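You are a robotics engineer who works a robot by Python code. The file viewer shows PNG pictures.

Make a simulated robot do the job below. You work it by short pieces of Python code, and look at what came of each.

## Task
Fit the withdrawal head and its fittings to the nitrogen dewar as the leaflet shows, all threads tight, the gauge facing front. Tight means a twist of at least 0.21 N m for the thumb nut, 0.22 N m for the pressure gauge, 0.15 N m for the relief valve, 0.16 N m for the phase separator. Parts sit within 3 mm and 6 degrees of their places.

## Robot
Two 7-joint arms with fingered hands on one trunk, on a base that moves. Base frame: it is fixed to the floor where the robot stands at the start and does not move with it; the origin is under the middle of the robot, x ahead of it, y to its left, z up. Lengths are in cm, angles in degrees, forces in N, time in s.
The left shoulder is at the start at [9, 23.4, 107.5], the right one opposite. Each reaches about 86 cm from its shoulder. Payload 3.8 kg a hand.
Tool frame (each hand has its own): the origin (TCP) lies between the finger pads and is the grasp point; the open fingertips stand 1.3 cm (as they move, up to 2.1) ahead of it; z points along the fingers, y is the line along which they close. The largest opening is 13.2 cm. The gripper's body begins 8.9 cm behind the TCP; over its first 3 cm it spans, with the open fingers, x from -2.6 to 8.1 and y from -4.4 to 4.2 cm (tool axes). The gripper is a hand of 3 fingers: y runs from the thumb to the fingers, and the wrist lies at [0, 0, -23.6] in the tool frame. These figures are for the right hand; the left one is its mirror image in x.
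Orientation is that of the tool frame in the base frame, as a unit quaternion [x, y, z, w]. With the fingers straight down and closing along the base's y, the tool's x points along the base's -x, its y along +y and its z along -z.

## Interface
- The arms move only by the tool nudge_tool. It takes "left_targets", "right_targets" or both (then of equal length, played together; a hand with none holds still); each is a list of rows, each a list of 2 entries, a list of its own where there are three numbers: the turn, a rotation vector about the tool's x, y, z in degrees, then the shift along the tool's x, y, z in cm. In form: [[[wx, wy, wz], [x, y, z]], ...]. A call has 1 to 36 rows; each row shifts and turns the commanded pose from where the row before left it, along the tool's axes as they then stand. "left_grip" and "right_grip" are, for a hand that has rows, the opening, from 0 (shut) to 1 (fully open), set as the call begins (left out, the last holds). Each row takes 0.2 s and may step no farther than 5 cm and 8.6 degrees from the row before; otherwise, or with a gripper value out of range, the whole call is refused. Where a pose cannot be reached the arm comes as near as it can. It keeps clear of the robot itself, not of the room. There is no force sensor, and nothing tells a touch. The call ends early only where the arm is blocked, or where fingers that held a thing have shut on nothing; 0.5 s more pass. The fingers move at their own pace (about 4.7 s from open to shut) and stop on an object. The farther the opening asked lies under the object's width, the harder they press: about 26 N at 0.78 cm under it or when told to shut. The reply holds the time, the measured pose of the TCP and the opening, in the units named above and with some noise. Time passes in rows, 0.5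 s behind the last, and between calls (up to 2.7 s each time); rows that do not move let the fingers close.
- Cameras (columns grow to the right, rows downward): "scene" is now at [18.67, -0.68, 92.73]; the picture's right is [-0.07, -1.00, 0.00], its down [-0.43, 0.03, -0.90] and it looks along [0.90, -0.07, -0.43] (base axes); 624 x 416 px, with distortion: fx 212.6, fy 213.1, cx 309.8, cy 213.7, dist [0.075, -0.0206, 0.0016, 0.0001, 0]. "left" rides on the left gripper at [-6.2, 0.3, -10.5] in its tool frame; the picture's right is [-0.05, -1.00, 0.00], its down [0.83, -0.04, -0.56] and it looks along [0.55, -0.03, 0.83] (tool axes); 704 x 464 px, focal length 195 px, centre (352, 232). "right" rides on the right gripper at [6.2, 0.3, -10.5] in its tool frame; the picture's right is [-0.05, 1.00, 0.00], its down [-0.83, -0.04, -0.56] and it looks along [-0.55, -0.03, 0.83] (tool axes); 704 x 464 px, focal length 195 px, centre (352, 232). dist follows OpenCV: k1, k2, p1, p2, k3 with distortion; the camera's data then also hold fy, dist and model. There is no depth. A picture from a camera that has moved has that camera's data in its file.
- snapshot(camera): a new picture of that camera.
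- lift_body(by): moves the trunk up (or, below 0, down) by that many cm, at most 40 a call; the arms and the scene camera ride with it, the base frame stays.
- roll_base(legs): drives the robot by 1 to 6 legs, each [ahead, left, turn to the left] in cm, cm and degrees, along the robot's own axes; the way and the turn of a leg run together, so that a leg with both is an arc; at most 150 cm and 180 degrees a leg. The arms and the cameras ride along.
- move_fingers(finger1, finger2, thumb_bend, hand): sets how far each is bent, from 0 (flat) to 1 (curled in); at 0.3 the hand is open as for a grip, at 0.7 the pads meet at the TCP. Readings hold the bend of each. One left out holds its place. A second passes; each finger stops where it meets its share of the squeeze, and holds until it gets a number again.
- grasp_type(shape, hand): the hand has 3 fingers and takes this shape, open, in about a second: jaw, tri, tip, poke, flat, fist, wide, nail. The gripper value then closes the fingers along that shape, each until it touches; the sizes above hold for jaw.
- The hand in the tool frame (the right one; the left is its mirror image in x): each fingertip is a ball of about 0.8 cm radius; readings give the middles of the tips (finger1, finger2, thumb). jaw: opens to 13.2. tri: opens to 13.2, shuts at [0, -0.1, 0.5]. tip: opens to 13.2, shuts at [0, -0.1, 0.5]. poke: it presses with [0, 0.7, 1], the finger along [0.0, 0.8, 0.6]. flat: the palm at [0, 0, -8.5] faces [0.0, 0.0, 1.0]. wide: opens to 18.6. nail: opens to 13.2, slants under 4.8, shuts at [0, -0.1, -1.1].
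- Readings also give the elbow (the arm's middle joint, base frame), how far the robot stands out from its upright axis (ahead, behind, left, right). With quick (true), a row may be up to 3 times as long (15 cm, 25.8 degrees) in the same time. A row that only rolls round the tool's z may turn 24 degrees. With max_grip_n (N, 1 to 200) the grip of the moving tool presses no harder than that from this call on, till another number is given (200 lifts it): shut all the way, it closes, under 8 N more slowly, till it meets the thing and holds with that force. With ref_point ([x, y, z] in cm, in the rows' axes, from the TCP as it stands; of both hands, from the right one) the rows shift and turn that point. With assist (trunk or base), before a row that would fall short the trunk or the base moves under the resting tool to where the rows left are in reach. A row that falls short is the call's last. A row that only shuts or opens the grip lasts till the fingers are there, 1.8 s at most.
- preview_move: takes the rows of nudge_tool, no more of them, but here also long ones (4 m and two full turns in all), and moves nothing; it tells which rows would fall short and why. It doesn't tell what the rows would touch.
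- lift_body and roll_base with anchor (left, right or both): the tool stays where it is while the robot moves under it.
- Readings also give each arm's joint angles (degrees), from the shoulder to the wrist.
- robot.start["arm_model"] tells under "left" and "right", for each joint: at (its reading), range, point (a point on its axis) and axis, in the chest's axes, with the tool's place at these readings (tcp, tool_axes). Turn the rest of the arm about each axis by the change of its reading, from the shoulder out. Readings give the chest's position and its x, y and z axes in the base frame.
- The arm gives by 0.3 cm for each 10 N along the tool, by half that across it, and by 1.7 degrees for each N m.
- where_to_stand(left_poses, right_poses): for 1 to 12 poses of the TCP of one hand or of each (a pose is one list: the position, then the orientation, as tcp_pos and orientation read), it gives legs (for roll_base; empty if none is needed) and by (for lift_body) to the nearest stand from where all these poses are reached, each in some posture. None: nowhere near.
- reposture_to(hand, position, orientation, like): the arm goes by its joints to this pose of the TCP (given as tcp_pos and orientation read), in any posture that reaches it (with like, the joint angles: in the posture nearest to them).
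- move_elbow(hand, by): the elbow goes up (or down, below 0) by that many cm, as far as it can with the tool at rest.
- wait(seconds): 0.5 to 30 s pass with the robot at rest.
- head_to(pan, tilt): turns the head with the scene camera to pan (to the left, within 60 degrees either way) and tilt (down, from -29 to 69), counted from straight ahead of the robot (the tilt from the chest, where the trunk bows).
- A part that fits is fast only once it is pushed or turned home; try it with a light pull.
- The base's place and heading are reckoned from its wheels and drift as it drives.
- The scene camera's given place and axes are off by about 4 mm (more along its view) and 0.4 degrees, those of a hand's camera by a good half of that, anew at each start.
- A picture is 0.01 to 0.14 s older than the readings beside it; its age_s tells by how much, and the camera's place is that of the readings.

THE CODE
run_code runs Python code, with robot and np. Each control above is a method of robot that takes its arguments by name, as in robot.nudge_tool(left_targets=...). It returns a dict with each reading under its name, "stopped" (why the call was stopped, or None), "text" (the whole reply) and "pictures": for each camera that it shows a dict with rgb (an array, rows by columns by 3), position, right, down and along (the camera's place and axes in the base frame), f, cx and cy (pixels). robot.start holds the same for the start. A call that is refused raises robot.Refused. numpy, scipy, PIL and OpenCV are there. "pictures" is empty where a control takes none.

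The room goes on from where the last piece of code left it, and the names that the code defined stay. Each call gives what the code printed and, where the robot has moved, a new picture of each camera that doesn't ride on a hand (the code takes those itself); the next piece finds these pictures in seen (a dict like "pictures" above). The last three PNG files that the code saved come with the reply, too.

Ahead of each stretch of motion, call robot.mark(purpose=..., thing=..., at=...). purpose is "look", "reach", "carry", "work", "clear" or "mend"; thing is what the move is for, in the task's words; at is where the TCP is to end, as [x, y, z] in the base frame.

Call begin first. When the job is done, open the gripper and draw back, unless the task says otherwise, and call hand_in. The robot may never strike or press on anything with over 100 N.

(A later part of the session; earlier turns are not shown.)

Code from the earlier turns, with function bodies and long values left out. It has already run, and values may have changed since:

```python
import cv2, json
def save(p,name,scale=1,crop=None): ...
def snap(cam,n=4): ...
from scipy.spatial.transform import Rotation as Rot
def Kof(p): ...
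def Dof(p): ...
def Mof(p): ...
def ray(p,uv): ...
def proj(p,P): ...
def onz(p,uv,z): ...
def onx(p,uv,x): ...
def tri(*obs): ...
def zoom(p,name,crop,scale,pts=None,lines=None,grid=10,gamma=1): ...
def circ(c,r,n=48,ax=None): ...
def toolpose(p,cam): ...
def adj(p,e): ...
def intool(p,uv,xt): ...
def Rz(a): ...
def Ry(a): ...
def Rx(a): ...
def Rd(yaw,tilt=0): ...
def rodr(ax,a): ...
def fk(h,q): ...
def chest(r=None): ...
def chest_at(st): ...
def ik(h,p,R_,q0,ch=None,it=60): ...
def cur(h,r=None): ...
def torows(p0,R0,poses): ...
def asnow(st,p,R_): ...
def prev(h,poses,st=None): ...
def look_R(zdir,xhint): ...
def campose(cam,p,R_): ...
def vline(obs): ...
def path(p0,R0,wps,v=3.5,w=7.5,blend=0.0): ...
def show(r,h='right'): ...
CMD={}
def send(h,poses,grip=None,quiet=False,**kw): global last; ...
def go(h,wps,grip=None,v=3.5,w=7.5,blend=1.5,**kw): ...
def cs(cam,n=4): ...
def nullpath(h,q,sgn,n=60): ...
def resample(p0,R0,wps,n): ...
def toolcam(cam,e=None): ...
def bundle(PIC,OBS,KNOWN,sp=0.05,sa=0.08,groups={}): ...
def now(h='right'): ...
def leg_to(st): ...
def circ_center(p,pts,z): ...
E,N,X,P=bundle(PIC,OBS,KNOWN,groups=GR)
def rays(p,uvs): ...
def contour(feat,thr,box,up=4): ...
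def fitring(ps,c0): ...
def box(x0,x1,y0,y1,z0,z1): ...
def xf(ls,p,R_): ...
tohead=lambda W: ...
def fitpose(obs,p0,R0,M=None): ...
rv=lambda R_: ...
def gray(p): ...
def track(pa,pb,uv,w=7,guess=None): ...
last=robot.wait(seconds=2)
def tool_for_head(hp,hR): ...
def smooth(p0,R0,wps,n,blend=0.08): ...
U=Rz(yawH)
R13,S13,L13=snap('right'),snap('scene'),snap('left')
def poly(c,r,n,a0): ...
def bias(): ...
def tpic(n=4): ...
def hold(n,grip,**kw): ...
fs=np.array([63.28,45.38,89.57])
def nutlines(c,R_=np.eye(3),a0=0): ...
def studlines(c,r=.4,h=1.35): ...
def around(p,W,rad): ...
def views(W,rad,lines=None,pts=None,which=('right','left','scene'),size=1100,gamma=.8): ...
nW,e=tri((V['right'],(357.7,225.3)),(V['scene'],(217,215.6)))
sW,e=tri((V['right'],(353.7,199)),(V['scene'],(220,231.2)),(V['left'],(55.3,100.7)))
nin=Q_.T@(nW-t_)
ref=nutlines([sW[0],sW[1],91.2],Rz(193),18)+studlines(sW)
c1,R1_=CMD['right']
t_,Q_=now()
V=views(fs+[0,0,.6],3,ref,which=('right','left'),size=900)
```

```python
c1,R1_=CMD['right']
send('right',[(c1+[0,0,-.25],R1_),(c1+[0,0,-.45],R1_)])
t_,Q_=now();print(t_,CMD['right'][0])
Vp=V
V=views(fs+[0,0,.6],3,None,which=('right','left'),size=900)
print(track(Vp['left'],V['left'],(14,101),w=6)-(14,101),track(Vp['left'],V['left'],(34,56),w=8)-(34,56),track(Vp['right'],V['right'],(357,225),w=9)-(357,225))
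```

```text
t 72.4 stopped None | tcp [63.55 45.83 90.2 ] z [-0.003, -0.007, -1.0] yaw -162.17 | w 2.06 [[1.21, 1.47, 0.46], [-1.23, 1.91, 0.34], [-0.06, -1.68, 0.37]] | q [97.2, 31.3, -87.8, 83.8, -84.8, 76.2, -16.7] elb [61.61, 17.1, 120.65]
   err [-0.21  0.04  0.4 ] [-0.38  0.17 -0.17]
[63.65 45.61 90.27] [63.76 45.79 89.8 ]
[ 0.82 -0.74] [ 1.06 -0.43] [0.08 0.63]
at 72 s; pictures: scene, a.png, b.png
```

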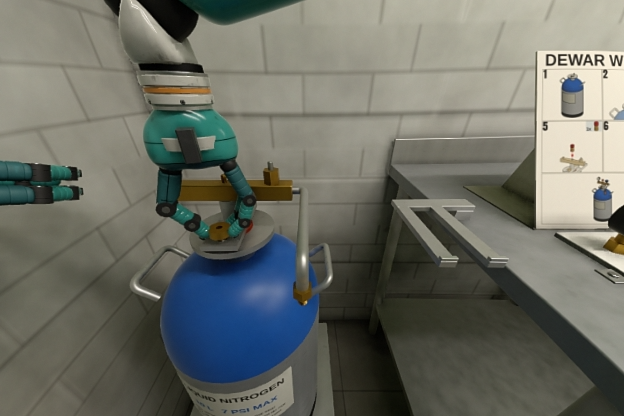

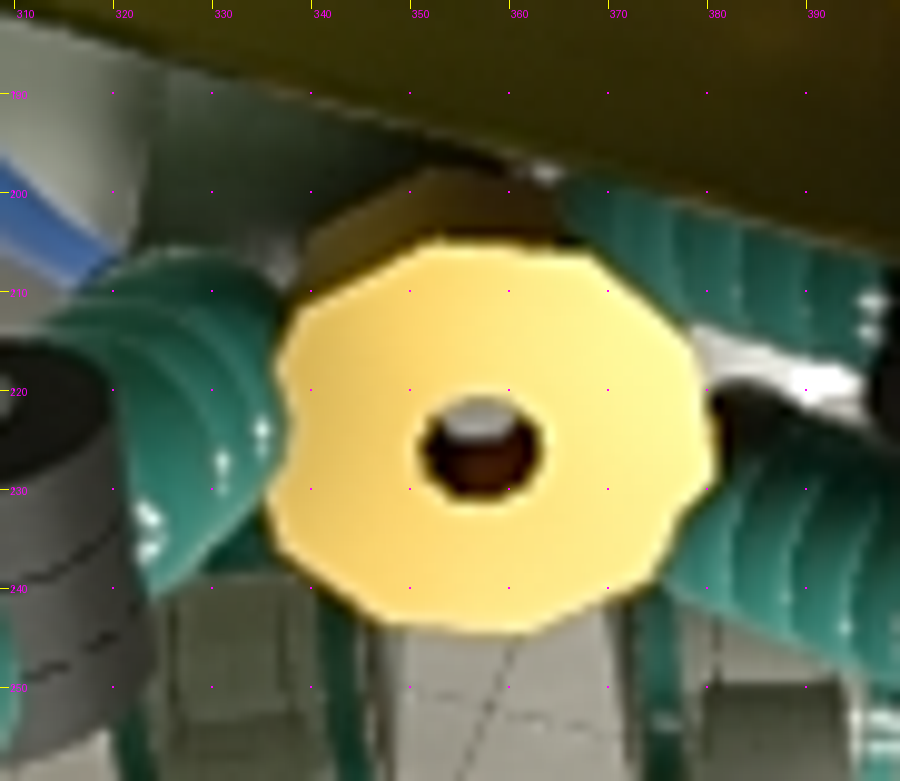

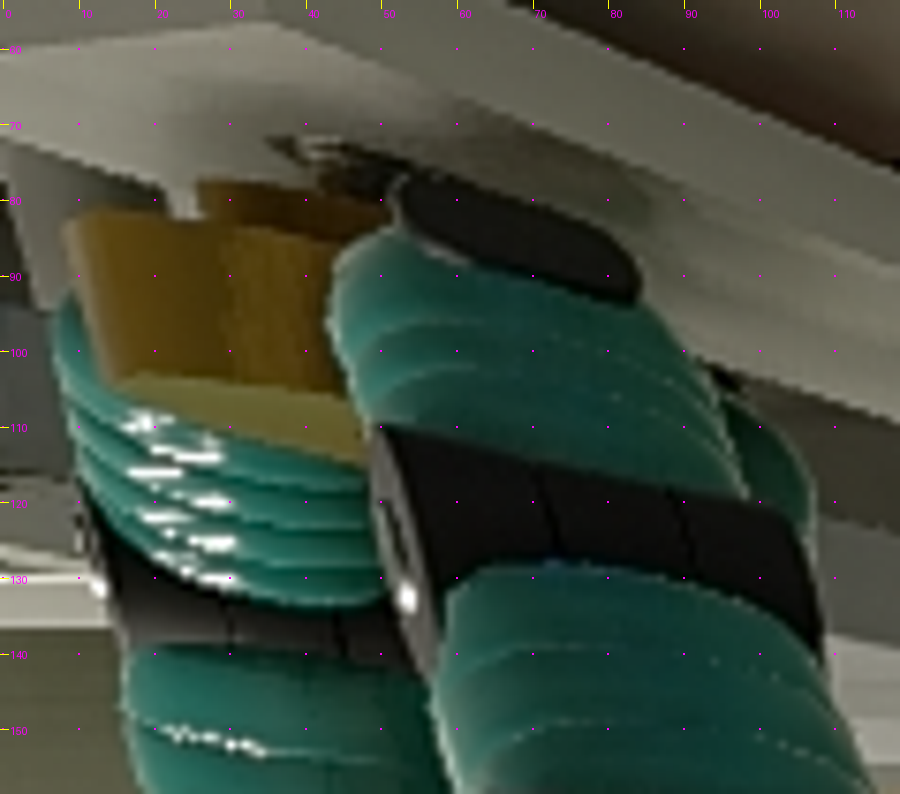

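```python
from scipy.optimize import brentq
LK=np.array([5.15,3.36,2.22])
def digit(yt,zt=.45):
    b=np.array([3.05,-9.15]);d=np.array([yt,zt])-b;c=np.linalg.norm(d)
    ch=lambda f:np.hypot((LK*np.sin(f*np.arange(3))).sum(),(LK*np.cos(f*np.arange(3))).sum())
    f=brentq(lambda f:ch(f)-c,0,1.4);a1=np.arctan2(d[0],d[1])+np.arctan2((LK*np.sin(f*np.arange(3))).sum(),(LK*np.cos(f*np.arange(3))).sum())
    J=[b]
    for i in range(3): J.append(J[-1]+LK[i]*np.array([np.sin(a1-i*f),np.cos(a1-i*f)]))
    return np.array(J)
def handpts(w):
    J=digit(w/2+.82);out=[]
    for x,sg,rad in ((1.2,1,(.95,.85,.8)),(-1.2,1,(.95,.85,.8)),(0,-1,(1.1,.95,.85))):
        for i in range(3):
            for u in np.linspace(0,1,6): q=J[i]*(1-u)+J[i+1]*u;out.append([x,sg*q[0],q[1],rad[i]])
    for x in (-1.6,1.6):
        for y in (-3.3,0,3.3): out+= [[x,y,-9.7,1.2],[x,y,-13,1.4]]
    out+=[[6.5,0,-10.6,1.7],[8.5,0,-12.3,2],[-5,0,-11,1.3],[0,0,-18,4.2],[0,0,-24,5.5]]
    return np.array(out)
def sdbox(Q,lo,hi):
    lo,hi=np.array(lo),np.array(hi);d=np.abs(Q-(lo+hi)/2)-(hi-lo)/2;return np.linalg.norm(np.maximum(d,0),axis=1)+np.minimum(d.max(1),0)
HD=np.array([68.26,45.26,88.25])
HB=[([-1.2,-9.9,4.28],[1.2,8.8,6.68]),([-1.25,-8.1,6.6],[1.25,-5.9,8.7]),([-.4,-7.4,8],[.4,-6.6,9.9]),([-.5,-.5,6],[.5,.5,7.9]),([-.6,6.4,6],[.6,7.6,7.9]),([-16.6,-12.5,4.8],[.6,-11.1,6.2]),([-17,-12.8,.4],[-15,-10.8,6])]
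def clear(p,R_,w,boxes=None):
    h=handpts(w);Q=(np.array(p)+h[:,:3]@R_.T-HD)@U
    return min((sdbox(Q,*b)-h[:,3]).min() for b in (boxes or HB))
for tilt in (0,-10,-15,-20,-25):
    print(tilt,Rd(178,tilt)[:,2],end=' ')
    for w in (2.05,3.3):
        ok=[y for y in range(80,280) if clear(np.array([63.28,45.4,89.5])-Rd(y,tilt)@[0,.22,.45],Rd(y,tilt),w)>.2];print((min(ok),max(ok)),end=' ')
    print()
ok=[y for y in range(80,280) if clear(np.array([63.28,45.4,90.35])-Rd(y)@nin,Rd(y),3.3)>.15];print(min(ok),max(ok))
```

```text
0 [ 0.  0. -1.] (147, 198) (149, 196) 
-10 [-0.17  0.01 -0.98] (158, 185) (159, 184) 
-15 [-0.26  0.01 -0.97] (165, 177) (166, 178) 
-20 [-0.34  0.01 -0.94] Traceback (most recent call last):
  File "code61", line 30, in <module>
    ok=[y for y in range(80,280) if clear(np.array([63.28,45.4,89.5])-Rd(y,tilt)@[0,.22,.45],Rd(y,tilt),w)>.2];print((min(ok),max(ok)),end=' ')
                                                                                                                      ~~~^^^^
ValueError: min() iterable argument is empty
at 72 s; pictures: none, as the robot has not moved
```

```python
for tilt in (10,15,20,25,30):
    print(tilt,Rd(178,tilt)[:,2],end=' ')
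    for w in (2.05,3.3):
        ok=[y for y in range(80,280) if clear(np.array([63.28,45.4,89.4])-Rd(y,tilt)@[0,.22,.45],Rd(y,tilt),w)>.2];print((min(ok),max(ok)),end=' ')
    print()
ok=[y for y in range(80,280) if clear(np.array([63.28,45.4,90.35])-Rd(y)@nin,Rd(y),3.3)>.15];print(min(ok),max(ok))
for y in (238,200,160,120,105):
    R_=Rd(y,20);print(y,ik('right',np.array([63.28,45.4,90]),R_,last['right_joint angles'],it=10)[:2],ik('right',np.array([73.2,45.1,90]),Rd(y,-20),last['right_joint angles'],it=10)[:2])
```

```text
10 [ 0.17 -0.01 -0.98] (138, 211) (141, 208) 
15 [ 0.26 -0.01 -0.97] (134, 216) (137, 212) 
20 [ 0.34 -0.01 -0.94] (130, 222) (133, 216) 
25 [ 0.42 -0.01 -0.91] (127, 226) (130, 220) 
30 [ 0.5  -0.02 -0.87] (124, 230) (127, 223) 
152 193
238 (array([  95.  ,   43.02,  -90.7 ,  106.35, -106.68,   58.53,  -38.66]), np.float64(1.311567692285674e-14)) (array([ 97.43,   7.16, -89.38,  22.  , -77.9 ,  99.84, -94.92]), np.float64(2.0215472916575186))
200 (array([ 101.17,   35.03,  -95.56,  104.13, -108.59,   68.6 ,    6.21]), np.float64(1.651062526255247e-14)) (array([ 96.  ,   3.29, -86.47,   4.44, -70.85, 101.33, -70.21]), np.float64(2.166653709925211))
160 (array([103.58,  25.76, -96.08,  92.29, -99.16,  79.88,  39.69]), np.float64(6.31266993159829e-14)) (array([ 92.37,  20.61, -82.3 ,  32.81, -65.49,  88.16, -21.67]), np.float64(1.0170348953897492e-08))
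120 (array([103.41,  18.81, -95.66,  75.43, -86.78,  87.99,  66.23]), np.float64(5.1142698220648946e-11)) (array([ 89.42,  36.4 , -82.03,  63.17, -69.46,  68.49,  29.6 ]), np.float64(9.379433253147402e-14))
105 (array([102.93,  17.07, -95.52,  69.07, -82.2 ,  90.13,  75.7 ]), np.float64(1.09458319594987e-09)) (array([ 89.71,  39.91, -83.7 ,  71.24, -73.67,  61.96,  49.65]), np.float64(2.014836611412626e-12))
at 72 s; pictures: none, as the robot has not moved
```

```python
def turn_poses(p0,R0,pivot_tool,ang,n,dz=0.,axis=np.array([0,0,1.])):
    A=p0+R0@pivot_tool;out=[]
    for i in range(1,n+1):
        R_=Rot.from_rotvec(axis*np.radians(ang*i/n)).as_matrix()@R0;out.append((A-R_@pivot_tool+axis*dz*i/n,R_))
    return out
robot.mark(purpose='work',thing='thumb nut',at=[63.3,45.4,89.9])
c1,R1_=CMD['right']
send('right',turn_poses(c1+[0,0,.15],R1_,nin,-46,6,0.03))
Vp=V
V=views(fs+[0,0,.6],4,None,size=900)
```

```text
t 74.0 stopped None | tcp [63.73 45.42 90.3 ] z [-0.006, 0.001, -1.0] yaw -208.02 | w 2.05 [[1.21, 1.47, 0.46], [-1.23, 1.91, 0.34], [0.02, -1.87, 0.4]] | q [98.6, 32.2, -89.8, 84.5, -83.3, 74.3, 29.0] elb [61.69, 16.79, 121.45]
   err [-0.16 -0.1   0.32] [ 0.08  0.33 -0.02]
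at 74 s; pictures: scene, a.png, b.png, c.png
```

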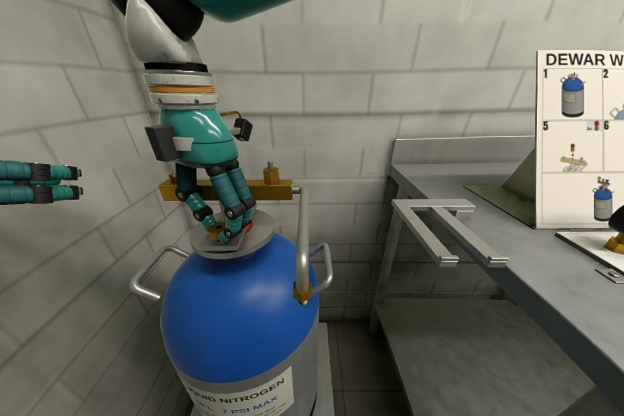

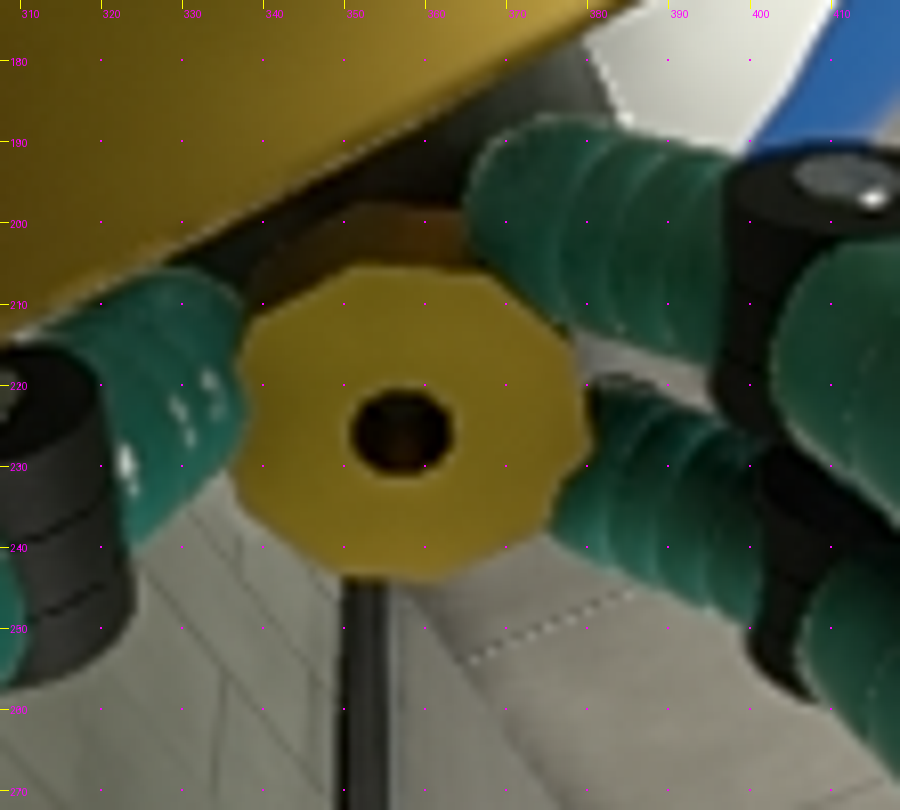

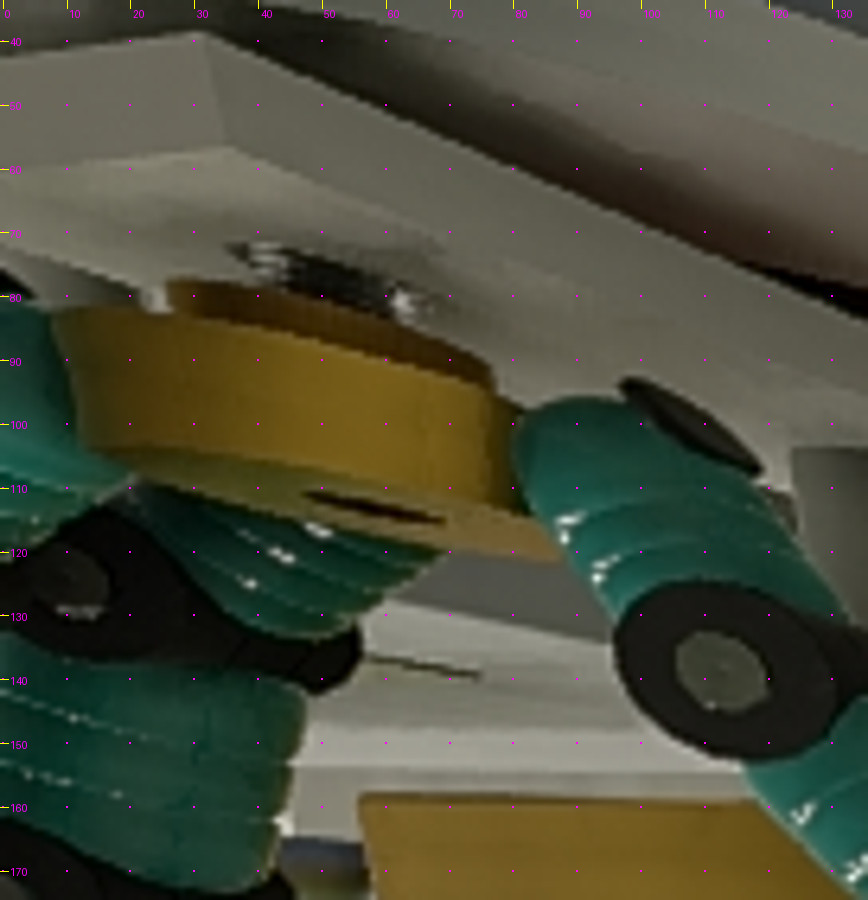

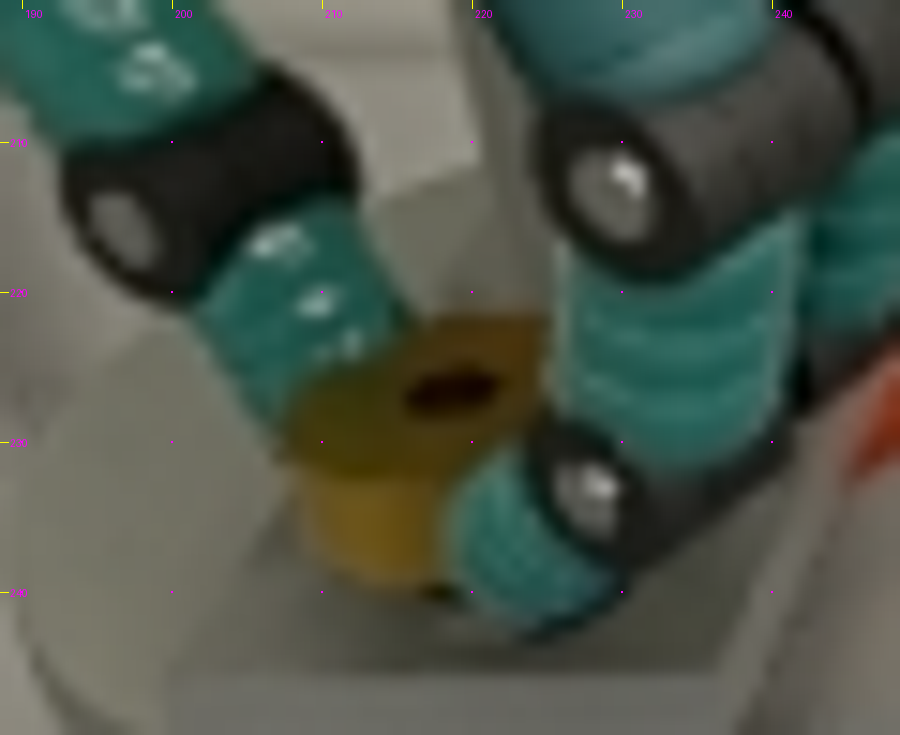

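```python
LREF=V['left']
def samp(img,u,v): return cv2.remap(img.astype('float32'),np.atleast_2d(u).astype('float32'),np.atleast_2d(v).astype('float32'),cv2.INTER_LINEAR)
def brass(p):
    a=np.asarray(p['rgb'],float);return (a[...,0]-a[...,2])
def shift_ecc(pa,pb,box):
    x0,y0,x1,y1=box
    g=lambda p:cv2.GaussianBlur(gray(p),(0,0),1)-cv2.GaussianBlur(gray(p),(0,0),3)
    W=np.array([[1,0,x0],[0,1,y0]],'float32');_,W=cv2.findTransformECC(g(pa)[y0:y1,x0:x1],g(pb),W,cv2.MOTION_TRANSLATION,(3,100,1e-5),None,1);return W[:,2]-[x0,y0]
def front_gap(p):
    s=shift_ecc(LREF,p,(8,32,60,62));b=brass(p);out=[]
    for u in (28,30,32,34):
        v=np.arange(64,84,.1);pr=samp(b,0*v+u+s[0],v+s[1])[0];lo=np.median(pr[:15]);i=np.argmax(pr>lo+12);hi=np.median(pr[i+15:i+30]);out.append(v[np.argmax(pr>(lo+hi)/2)])
    return s,np.mean(out)
print(front_gap(Vp['left']),front_gap(V['left']))
print(proj(LREF,[[62.6,45.9,88.25],[62.6,45.9,89.25]]))
```

```text
numpy/_core/fromnumeric.py:3860: RuntimeWarning: Mean of empty slice.
  return _methods._mean(a, axis=axis, dtype=dtype,
numpy/_core/_methods.py:144: RuntimeWarning: invalid value encountered in divide
  ret = ret.dtype.type(ret / rcount)
(array([-0.07, -0.23]), np.float64(74.32499999999942)) (array([0., 0.]), np.float64(70.64999999999962))
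[[32.15 67.03]
 [36.9  86.53]]
at 74 s; pictures: none, as the robot has not moved
```

```python
def brass(p):
    a=np.asarray(p['rgb'],float);return (a[...,0]-a[...,2])/(a[...,0]+a[...,2]+5)
def front_gap(p):
    s=shift_ecc(LREF,p,(8,32,60,62));b=np.asarray(p['rgb'],float)[...,2];br=brass(p);out=[]
    for u in (27.5,29,30.5,32):
        v=np.arange(60,88,.1);i=np.argmax(samp(br,0*v+u+s[0],v+s[1])[0]>.5);pr=samp(b,0*v+u+s[0],v+s[1])[0]
        hi=pr[i-25:i-15].mean();lo=pr[i+12:i+22].mean();out.append(v[i-15+np.argmax(pr[i-15:]<(lo+hi)/2)])
    return s,np.round(out,2),np.mean(out)
print(front_gap(Vp['left']),front_gap(V['left']))
for z in (88.25,88.7):
    uv=proj(L13a:=adj(L13,E['left']),circ([63.3,45.42,z],.9,96));m=(uv[:,0]>27)&(uv[:,0]<32);print(z,uv[m][:,1].min())
print(shift_ecc(LREF,L13,(8,32,60,62)))
```

```text
(array([-0.07, -0.23]), array([77.5, 77.5, 77.7, 77.8]), np.float64(77.62500000000026)) (array([0., 0.]), array([77.1, 77.1, 77.3, 77.6]), np.float64(77.27500000000025))
88.25 65.6540718461888
88.7 74.4353864406036
[-2.29 -0.36]
at 74 s; pictures: none, as the robot has not moved
```

```python
c1,R1_=CMD['right'];A=c1+R1_@nin;print('axis cmd',A)
def unit(a): return np.array([np.cos(np.radians(a)),np.sin(np.radians(a)),0])
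def thumb_pose(A,ang,rad,z,yaw,w): 
    R_=Rd(yaw);return np.array([A[0],A[1],z])+rad*unit(ang)-R_@np.array([0,-(w/2+.92),.4]),R_
n=15;poses=[];cl=[]
for i in range(1,n+1):
    w=min(10.0,2.05+2.8*(.2*i+.1));u=np.clip((i-3)/(n-3),0,1)
    poses.append(thumb_pose(A,56+14*min(1,i/4),min(2.75,2.2+.2*i),89.85-.12*u,152-47*u,w))
    cl.append([round(clear(poses[-1][0]-[.22,.08,0],poses[-1][1],np.clip(w+dw,2,10)),2) for dw in (-.7,.7)])
print(np.array(cl).T);print(c1,poses[0][0],poses[1][0],poses[-1][0])
print(min(clear(*thumb_pose(fs,a,2.2,89.5,105,10),10) for a in range(0,360,15)))
print(robot.preview_move(right_targets=torows(*CMD['right'],poses))['text'])
```

```text
axis cmd [63.51 45.5  90.  ]
[[0.56 0.66 0.8  0.91 0.88 0.87 0.9  0.95 1.03 1.13 1.26 1.42 1.56 1.63 1.63]
 [0.38 0.49 0.64 0.74 0.7  0.69 0.72 0.77 0.86 0.98 1.05 1.14 1.31 1.47 1.46]]
[63.89 45.52 89.98] [63.62 45.48 90.25] [63.45 45.48 90.25] [58.73 46.55 90.13]
0.1707279073290935
every row is in reach
right fingertips at the last pose, as now bent (base frame): [[57.4, 44.9, 89.7], [56.4, 47.2, 89.8], [60.3, 46.9, 89.8]]
at 74 s; pictures: scene
```

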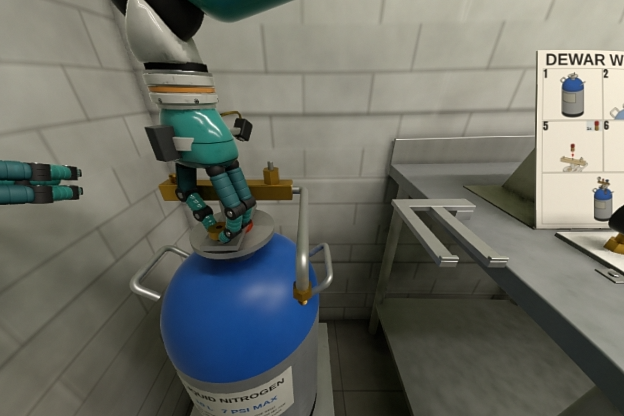

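```python
HB.append(([-1.4,-1,0],[1.4,1,4.3]))
WO=12.5
print(min(clear(*thumb_pose(fs,a,2.25,89.5,105,WO),WO) for a in range(0,360,15)))
n=18;poses=[]
for i in range(1,n+1):
    w=min(WO,1.9+2.8*(.2*i+.1));u=np.clip((i-3)/(n-3),0,1)
    if i==n:w=WO
    poses.append(thumb_pose(A,56+14*min(1,i/4)+15*u,min(2.8,2.0+.2*i),89.85-.12*u,152-47*u,w))
send('right',poses,grip=WO/13.2)
```

```text
0.4667940545579594
t 78.0 stopped None | tcp [56.59 46.4  90.29] z [-0.003, 0.002, -1.0] yaw -254.89 | w 12.45 [[1.25, 6.99, 0.47], [-1.13, 6.98, 0.49], [0.05, -7.24, 0.4]] | q [101.1, 30.3, -91.1, 95.7, -84.9, 72.2, 89.5] elb [60.9, 18.11, 122.62]
   err [-0.24 -0.03  0.16] [0.14 0.18 0.11]
at 78 s; pictures: scene
```

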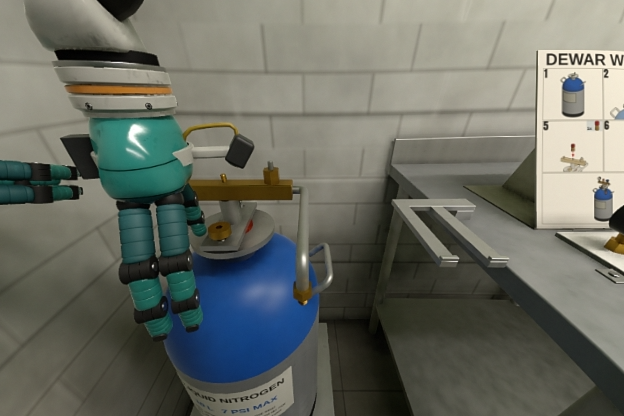

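```python
t_,Q_=now();th=t_+Q_@np.array(last['right_fingertips'][2]);print(t_-CMD['right'][0],th)
def ball(c,r,p):
    d=np.array(c)-p['position'];d/=np.linalg.norm(d);u=np.cross(d,[0,0,1.]);u/=np.linalg.norm(u);return circ(c,r,32,(u,np.cross(d,u)))
V={}
for cam,fn in zip(('right','left','scene'),('a.png','b.png','c.png')):
    p=cs(cam);V[cam]=p;b=around(p,(th+fs)/2,4);zoom(p,fn,b,min(16,1000/max(b[2]-b[0],b[3]-b[1])),lines=nutlines([63.28,45.42,90.35])+[ball(th,.85,p)],gamma=.8)
print(front_gap(V['left']))
```

```text
[-0.2  -0.07  0.13] [63.62 48.21 89.85]
(array([-1.14, -0.19]), array([77.2, 77. , 77.1, 77.6]), np.float64(77.22500000000025))
at 78 s; pictures: a.png, b.png, c.png
```

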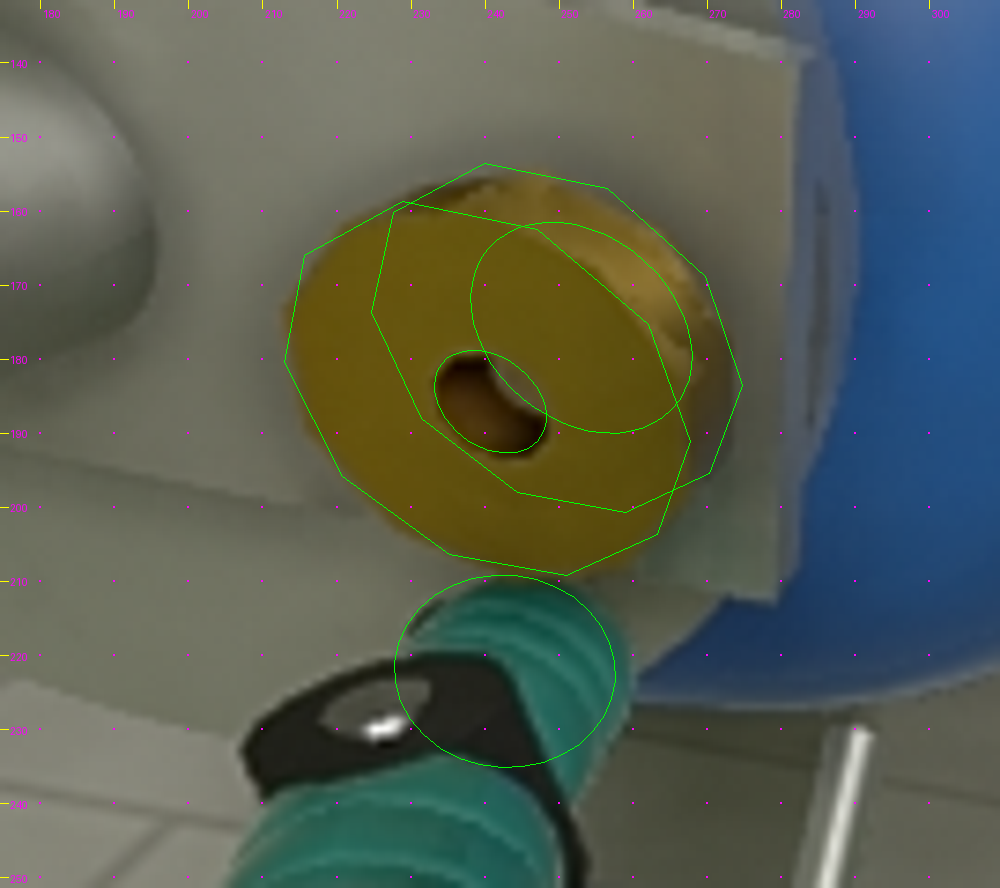

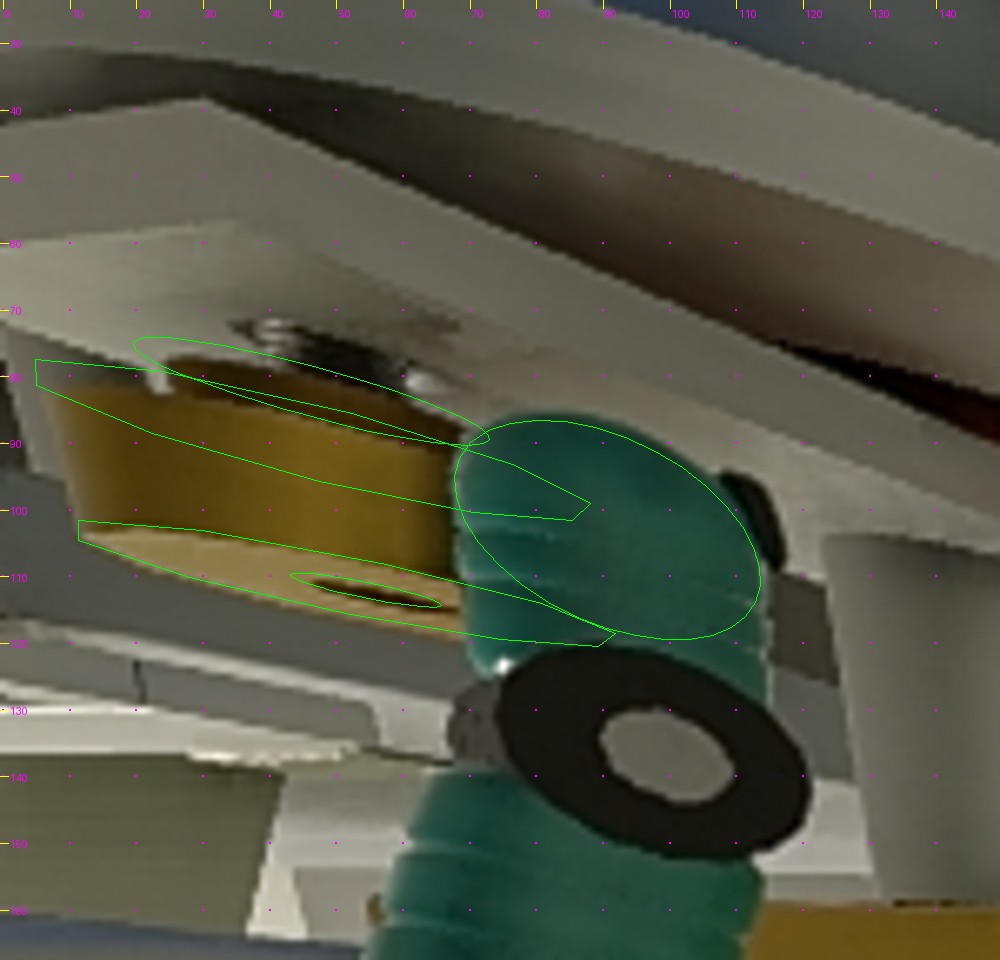

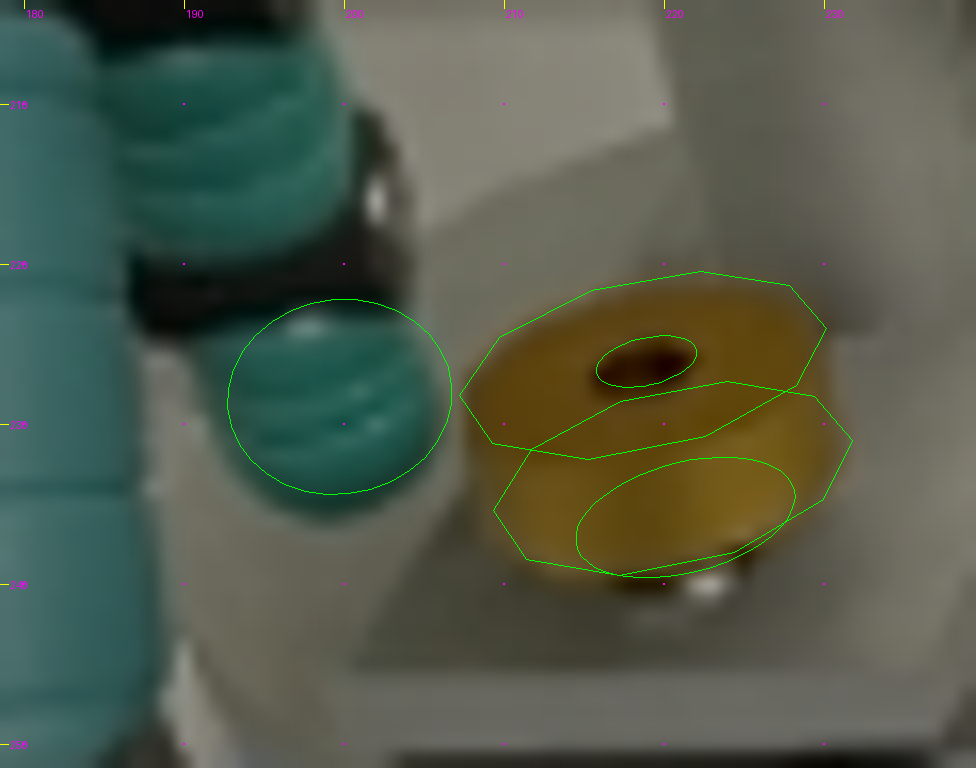

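```python
ang=85.;poses=[thumb_pose(A,ang-8,2.3,89.7,105,WO)];ang-=8
for i in range(16):
    ang-=22.5;poses.append(thumb_pose(A,ang,2.03,89.7-.1*i/16,105,WO))
for i in range(3):
    ang-=22.5;poses.append(thumb_pose(A,ang,2.03,89.6,105,WO))
send('right',poses)
V=views(fs+[0,0,.3],4,None,which=('right','left'),size=900);print(front_gap(V['left']),ang)
```

```text
t 82.4 stopped None | tcp [58.48 43.83 89.96] z [-0.003, -0.0, -1.0] yaw -254.89 | w 12.49 [[1.25, 6.99, 0.47], [-1.13, 6.98, 0.49], [-0.02, -7.31, 0.42]] | q [100.1, 34.5, -91.9, 97.6, -85.2, 71.7, 87.1] elb [61.29, 15.53, 122.77]
   err [-0.1  -0.15 -0.04] [-0.02  0.16  0.11]
(array([-1.18, -0.16]), array([75.6, 75.6, 75.8, 75.8]), np.float64(75.70000000000023)) -350.5
at 82 s; pictures: scene, a.png, b.png
```

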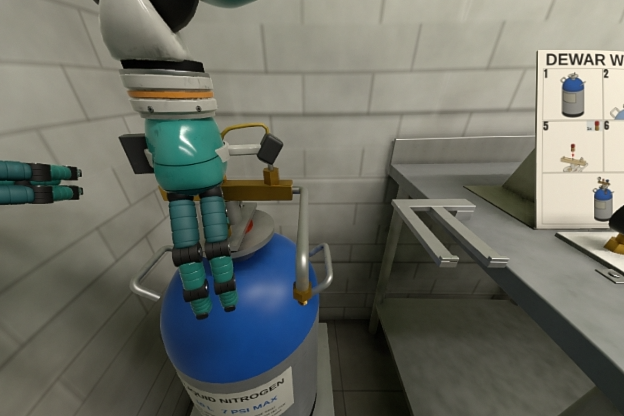

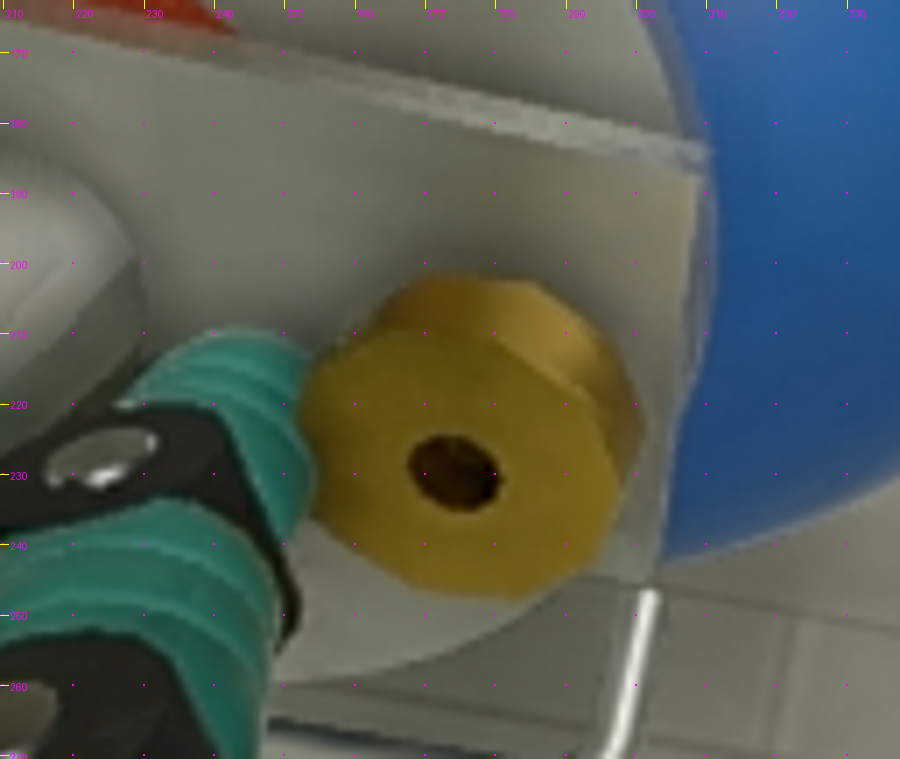

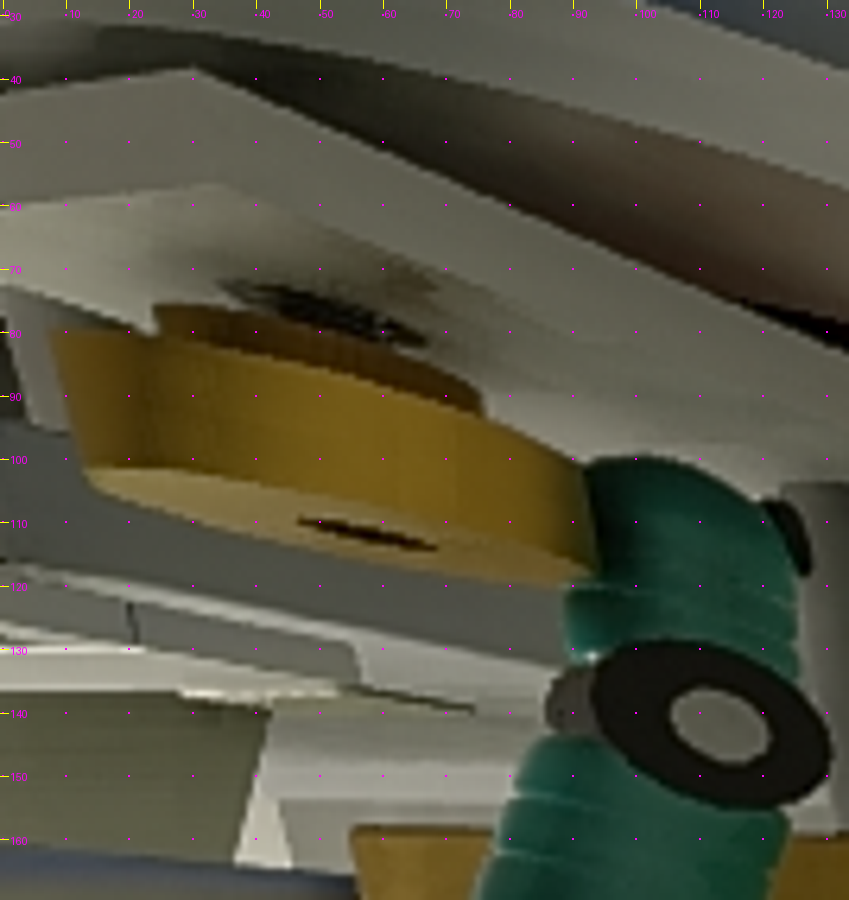

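```python
poses=[]
for i in range(16):
    ang-=22.5;poses.append(thumb_pose(A,ang,1.78,89.6-.1*i/16,105,WO))
send('right',poses)
V=views(fs+[0,0,.3],4,None,which=('right','left'),size=700);print(front_gap(V['left']),ang)
```

```text
t 86.1 stopped None | tcp [58.26 44.03 89.98] z [-0.003, 0.002, -1.0] yaw -254.72 | w 12.54 [[1.25, 6.99, 0.47], [-1.13, 6.98, 0.49], [-0.08, -7.38, 0.3]] | q [99.7, 34.3, -91.4, 97.8, -85.9, 72.0, 87.4] elb [61.64, 15.59, 122.79]
   err [-0.08  0.09  0.07] [0.14 0.18 0.27]
(array([-1.64, -0.1 ]), array([73.7, 73.8, 73.8, 73.9]), np.float64(73.8000000000002)) -710.5
at 86 s; pictures: scene, a.png, b.png
```

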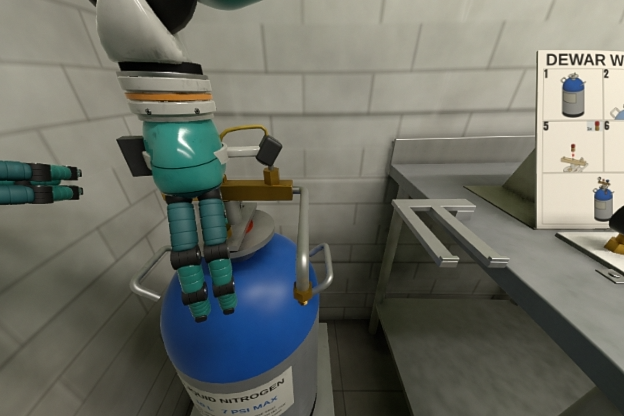

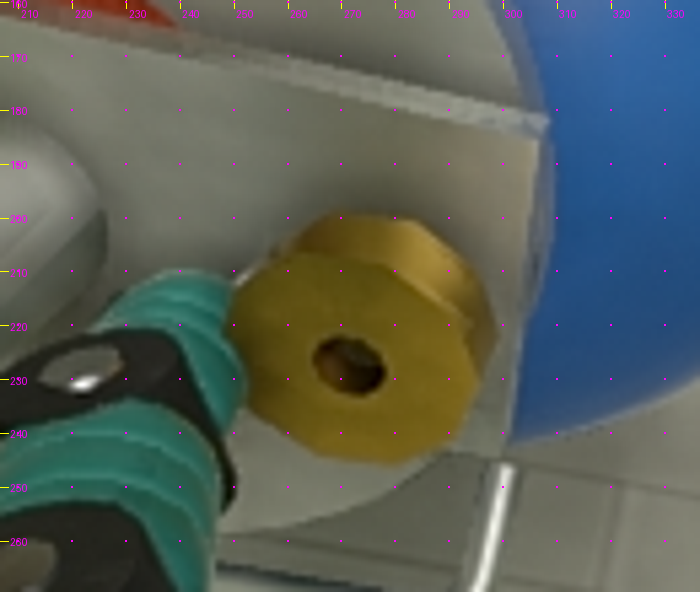

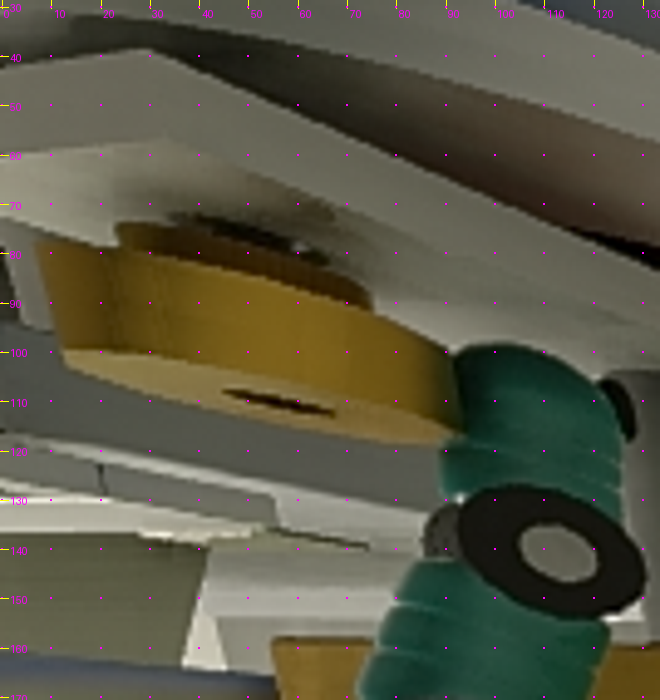

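```python
poses=[]
for i in range(30):
    ang-=24;poses.append(thumb_pose(A,ang,1.76,89.5-.12*i/30,105,WO))
send('right',poses)
V=views(fs+[0,0,.3],4,None,which=('right','left'),size=700);print(front_gap(V['left']),ang)
```

```text
t 92.6 stopped None | tcp [58.37 44.01 89.93] z [-0.003, 0.002, -1.0] yaw -254.72 | w 12.5 [[1.25, 6.99, 0.47], [-1.13, 6.98, 0.49], [0.04, -7.44, 0.29]] | q [99.7, 34.4, -91.3, 98.0, -85.9, 72.2, 87.6] elb [61.64, 15.59, 122.79]
   err [0.05 0.07 0.15] [0.14 0.18 0.27]
(array([-2.  ,  0.07]), array([69.6, 69.5, 70.1, 70.2]), np.float64(69.85000000000014)) -1430.5
at 93 s; pictures: scene, a.png, b.png
```

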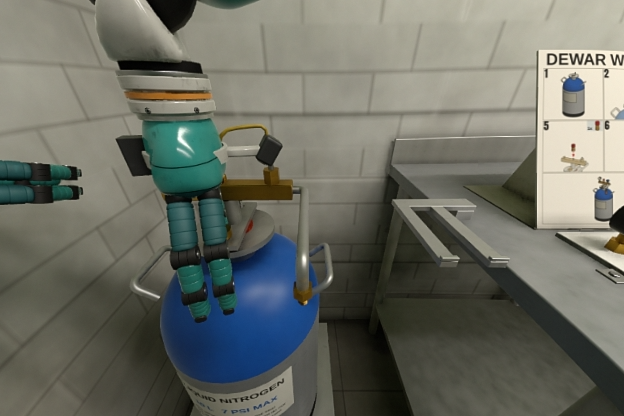

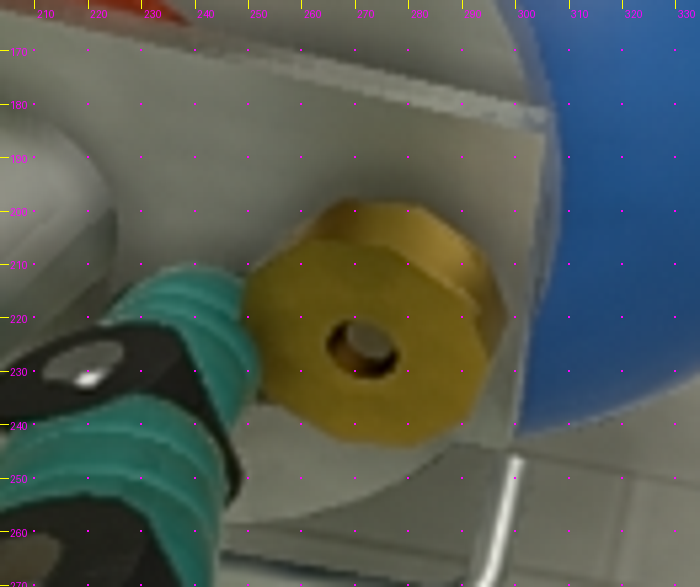

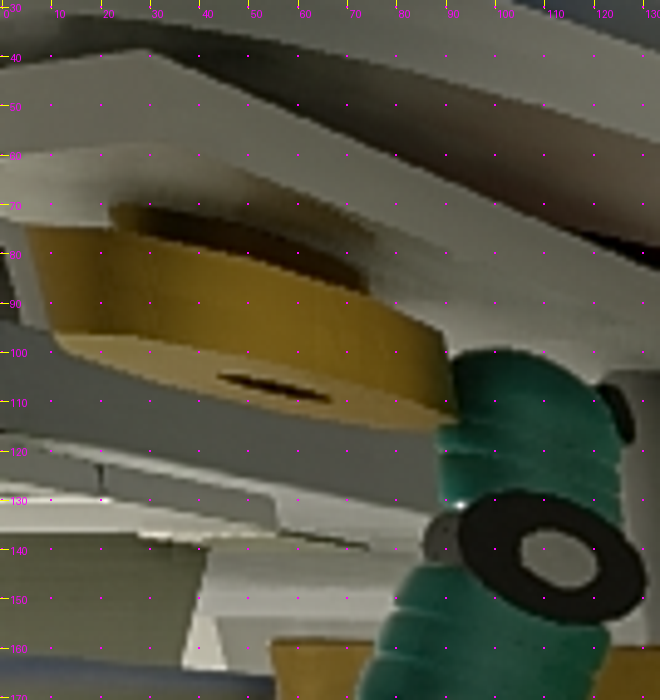

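```python
poses=[]
for i in range(12):
    ang-=24;poses.append(thumb_pose(A,ang,1.76,89.33,105,WO))
send('right',poses)
V=views(fs+[0,0,.3],4,None,which=('right','left'),size=800);print(front_gap(V['left']),ang%360)
```

```text
t 95.5 stopped None | tcp [56.63 45.43 89.72] z [-0.006, -0.001, -1.0] yaw -254.72 | w 12.51 [[1.25, 6.99, 0.47], [-1.13, 6.98, 0.49], [-0.02, -8.04, 0.18]] | q [100.6, 31.6, -91.5, 97.4, -85.5, 71.9, 89.7] elb [61.36, 17.31, 122.33]
   err [-0.21  0.04 -0.01] [-0.04  0.32  0.27]
(array([-2.31, -0.84]), array([68.3, 68.3, 68.4, 68.4]), np.float64(68.35000000000012)) 81.5
at 95 s; pictures: scene, a.png, b.png
```

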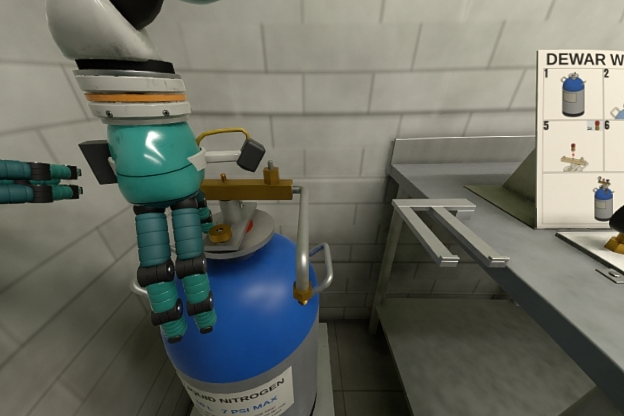

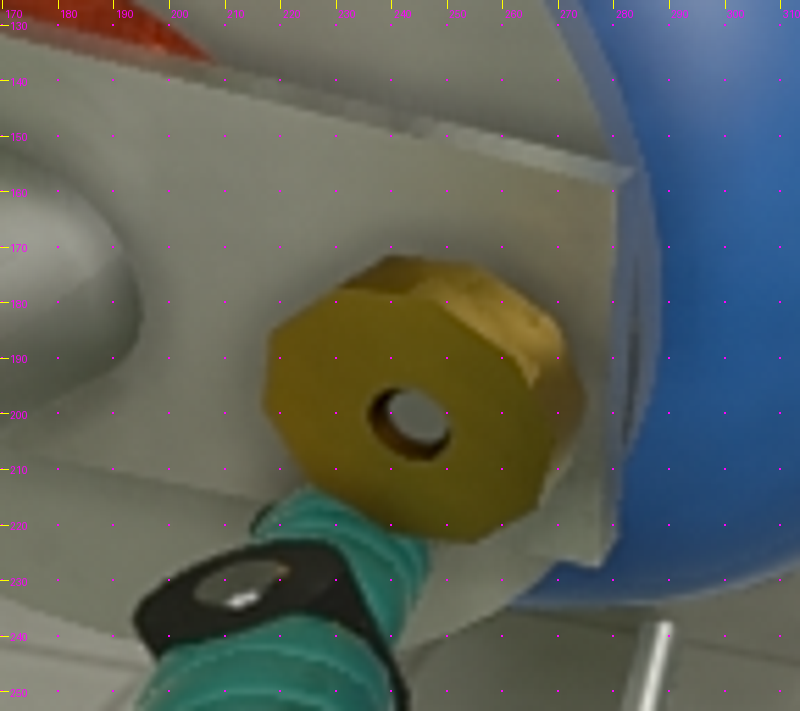

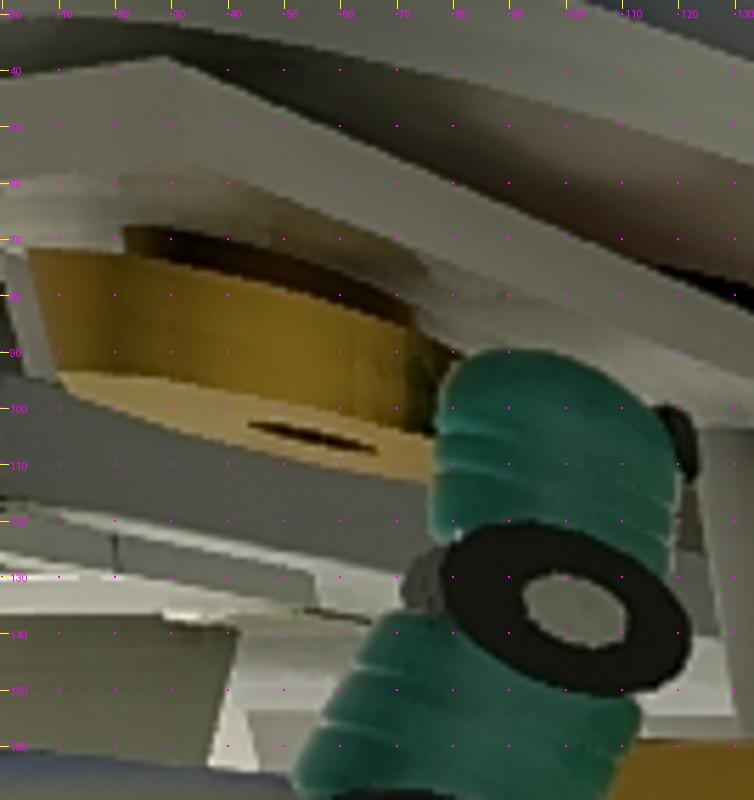

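```python
n=16;poses=[];cl=[]
for i in range(1,n+1):
    w=max(3.6,WO-2.8*(.2*i+.05));u=i/n
    if i==n:w=3.6
    poses.append(thumb_pose(A,81.5+23.5*u,min(2.97,2.0+.3*i),89.37+.3*np.sin(np.pi*u),105+90*u,w));cl.append(clear(poses[-1][0]-[.2,.08,0],poses[-1][1],w))
print(np.round(cl,2))
send('right',poses,grip=3.6/13.2)
T=tpic();zoom(T,'a.png',(300,175,410,255),9,lines=[circ([0,.25,0],1.45),circ([0,.25,0],.4)])
```

```text
[2.53 2.48 2.41 2.38 2.39 2.41 2.04 1.93 2.14 2.63 2.84 2.83 2.23 1.51 0.87 0.3 ]
t 99.2 stopped None | tcp [63.35 45.58 89.88] z [-0.008, -0.003, -1.0] yaw -165.18 | w 3.59 [[1.21, 2.59, 0.5], [-1.18, 2.66, 0.52], [-0.04, -2.65, 0.38]] | q [97.7, 31.7, -88.8, 84.8, -84.4, 75.2, -12.9] elb [61.7, 17.07, 121.01]
   err [-0.09 -0.16  0.11] [-0.17  0.44 -0.18]
at 99 s; pictures: scene, a.png
```

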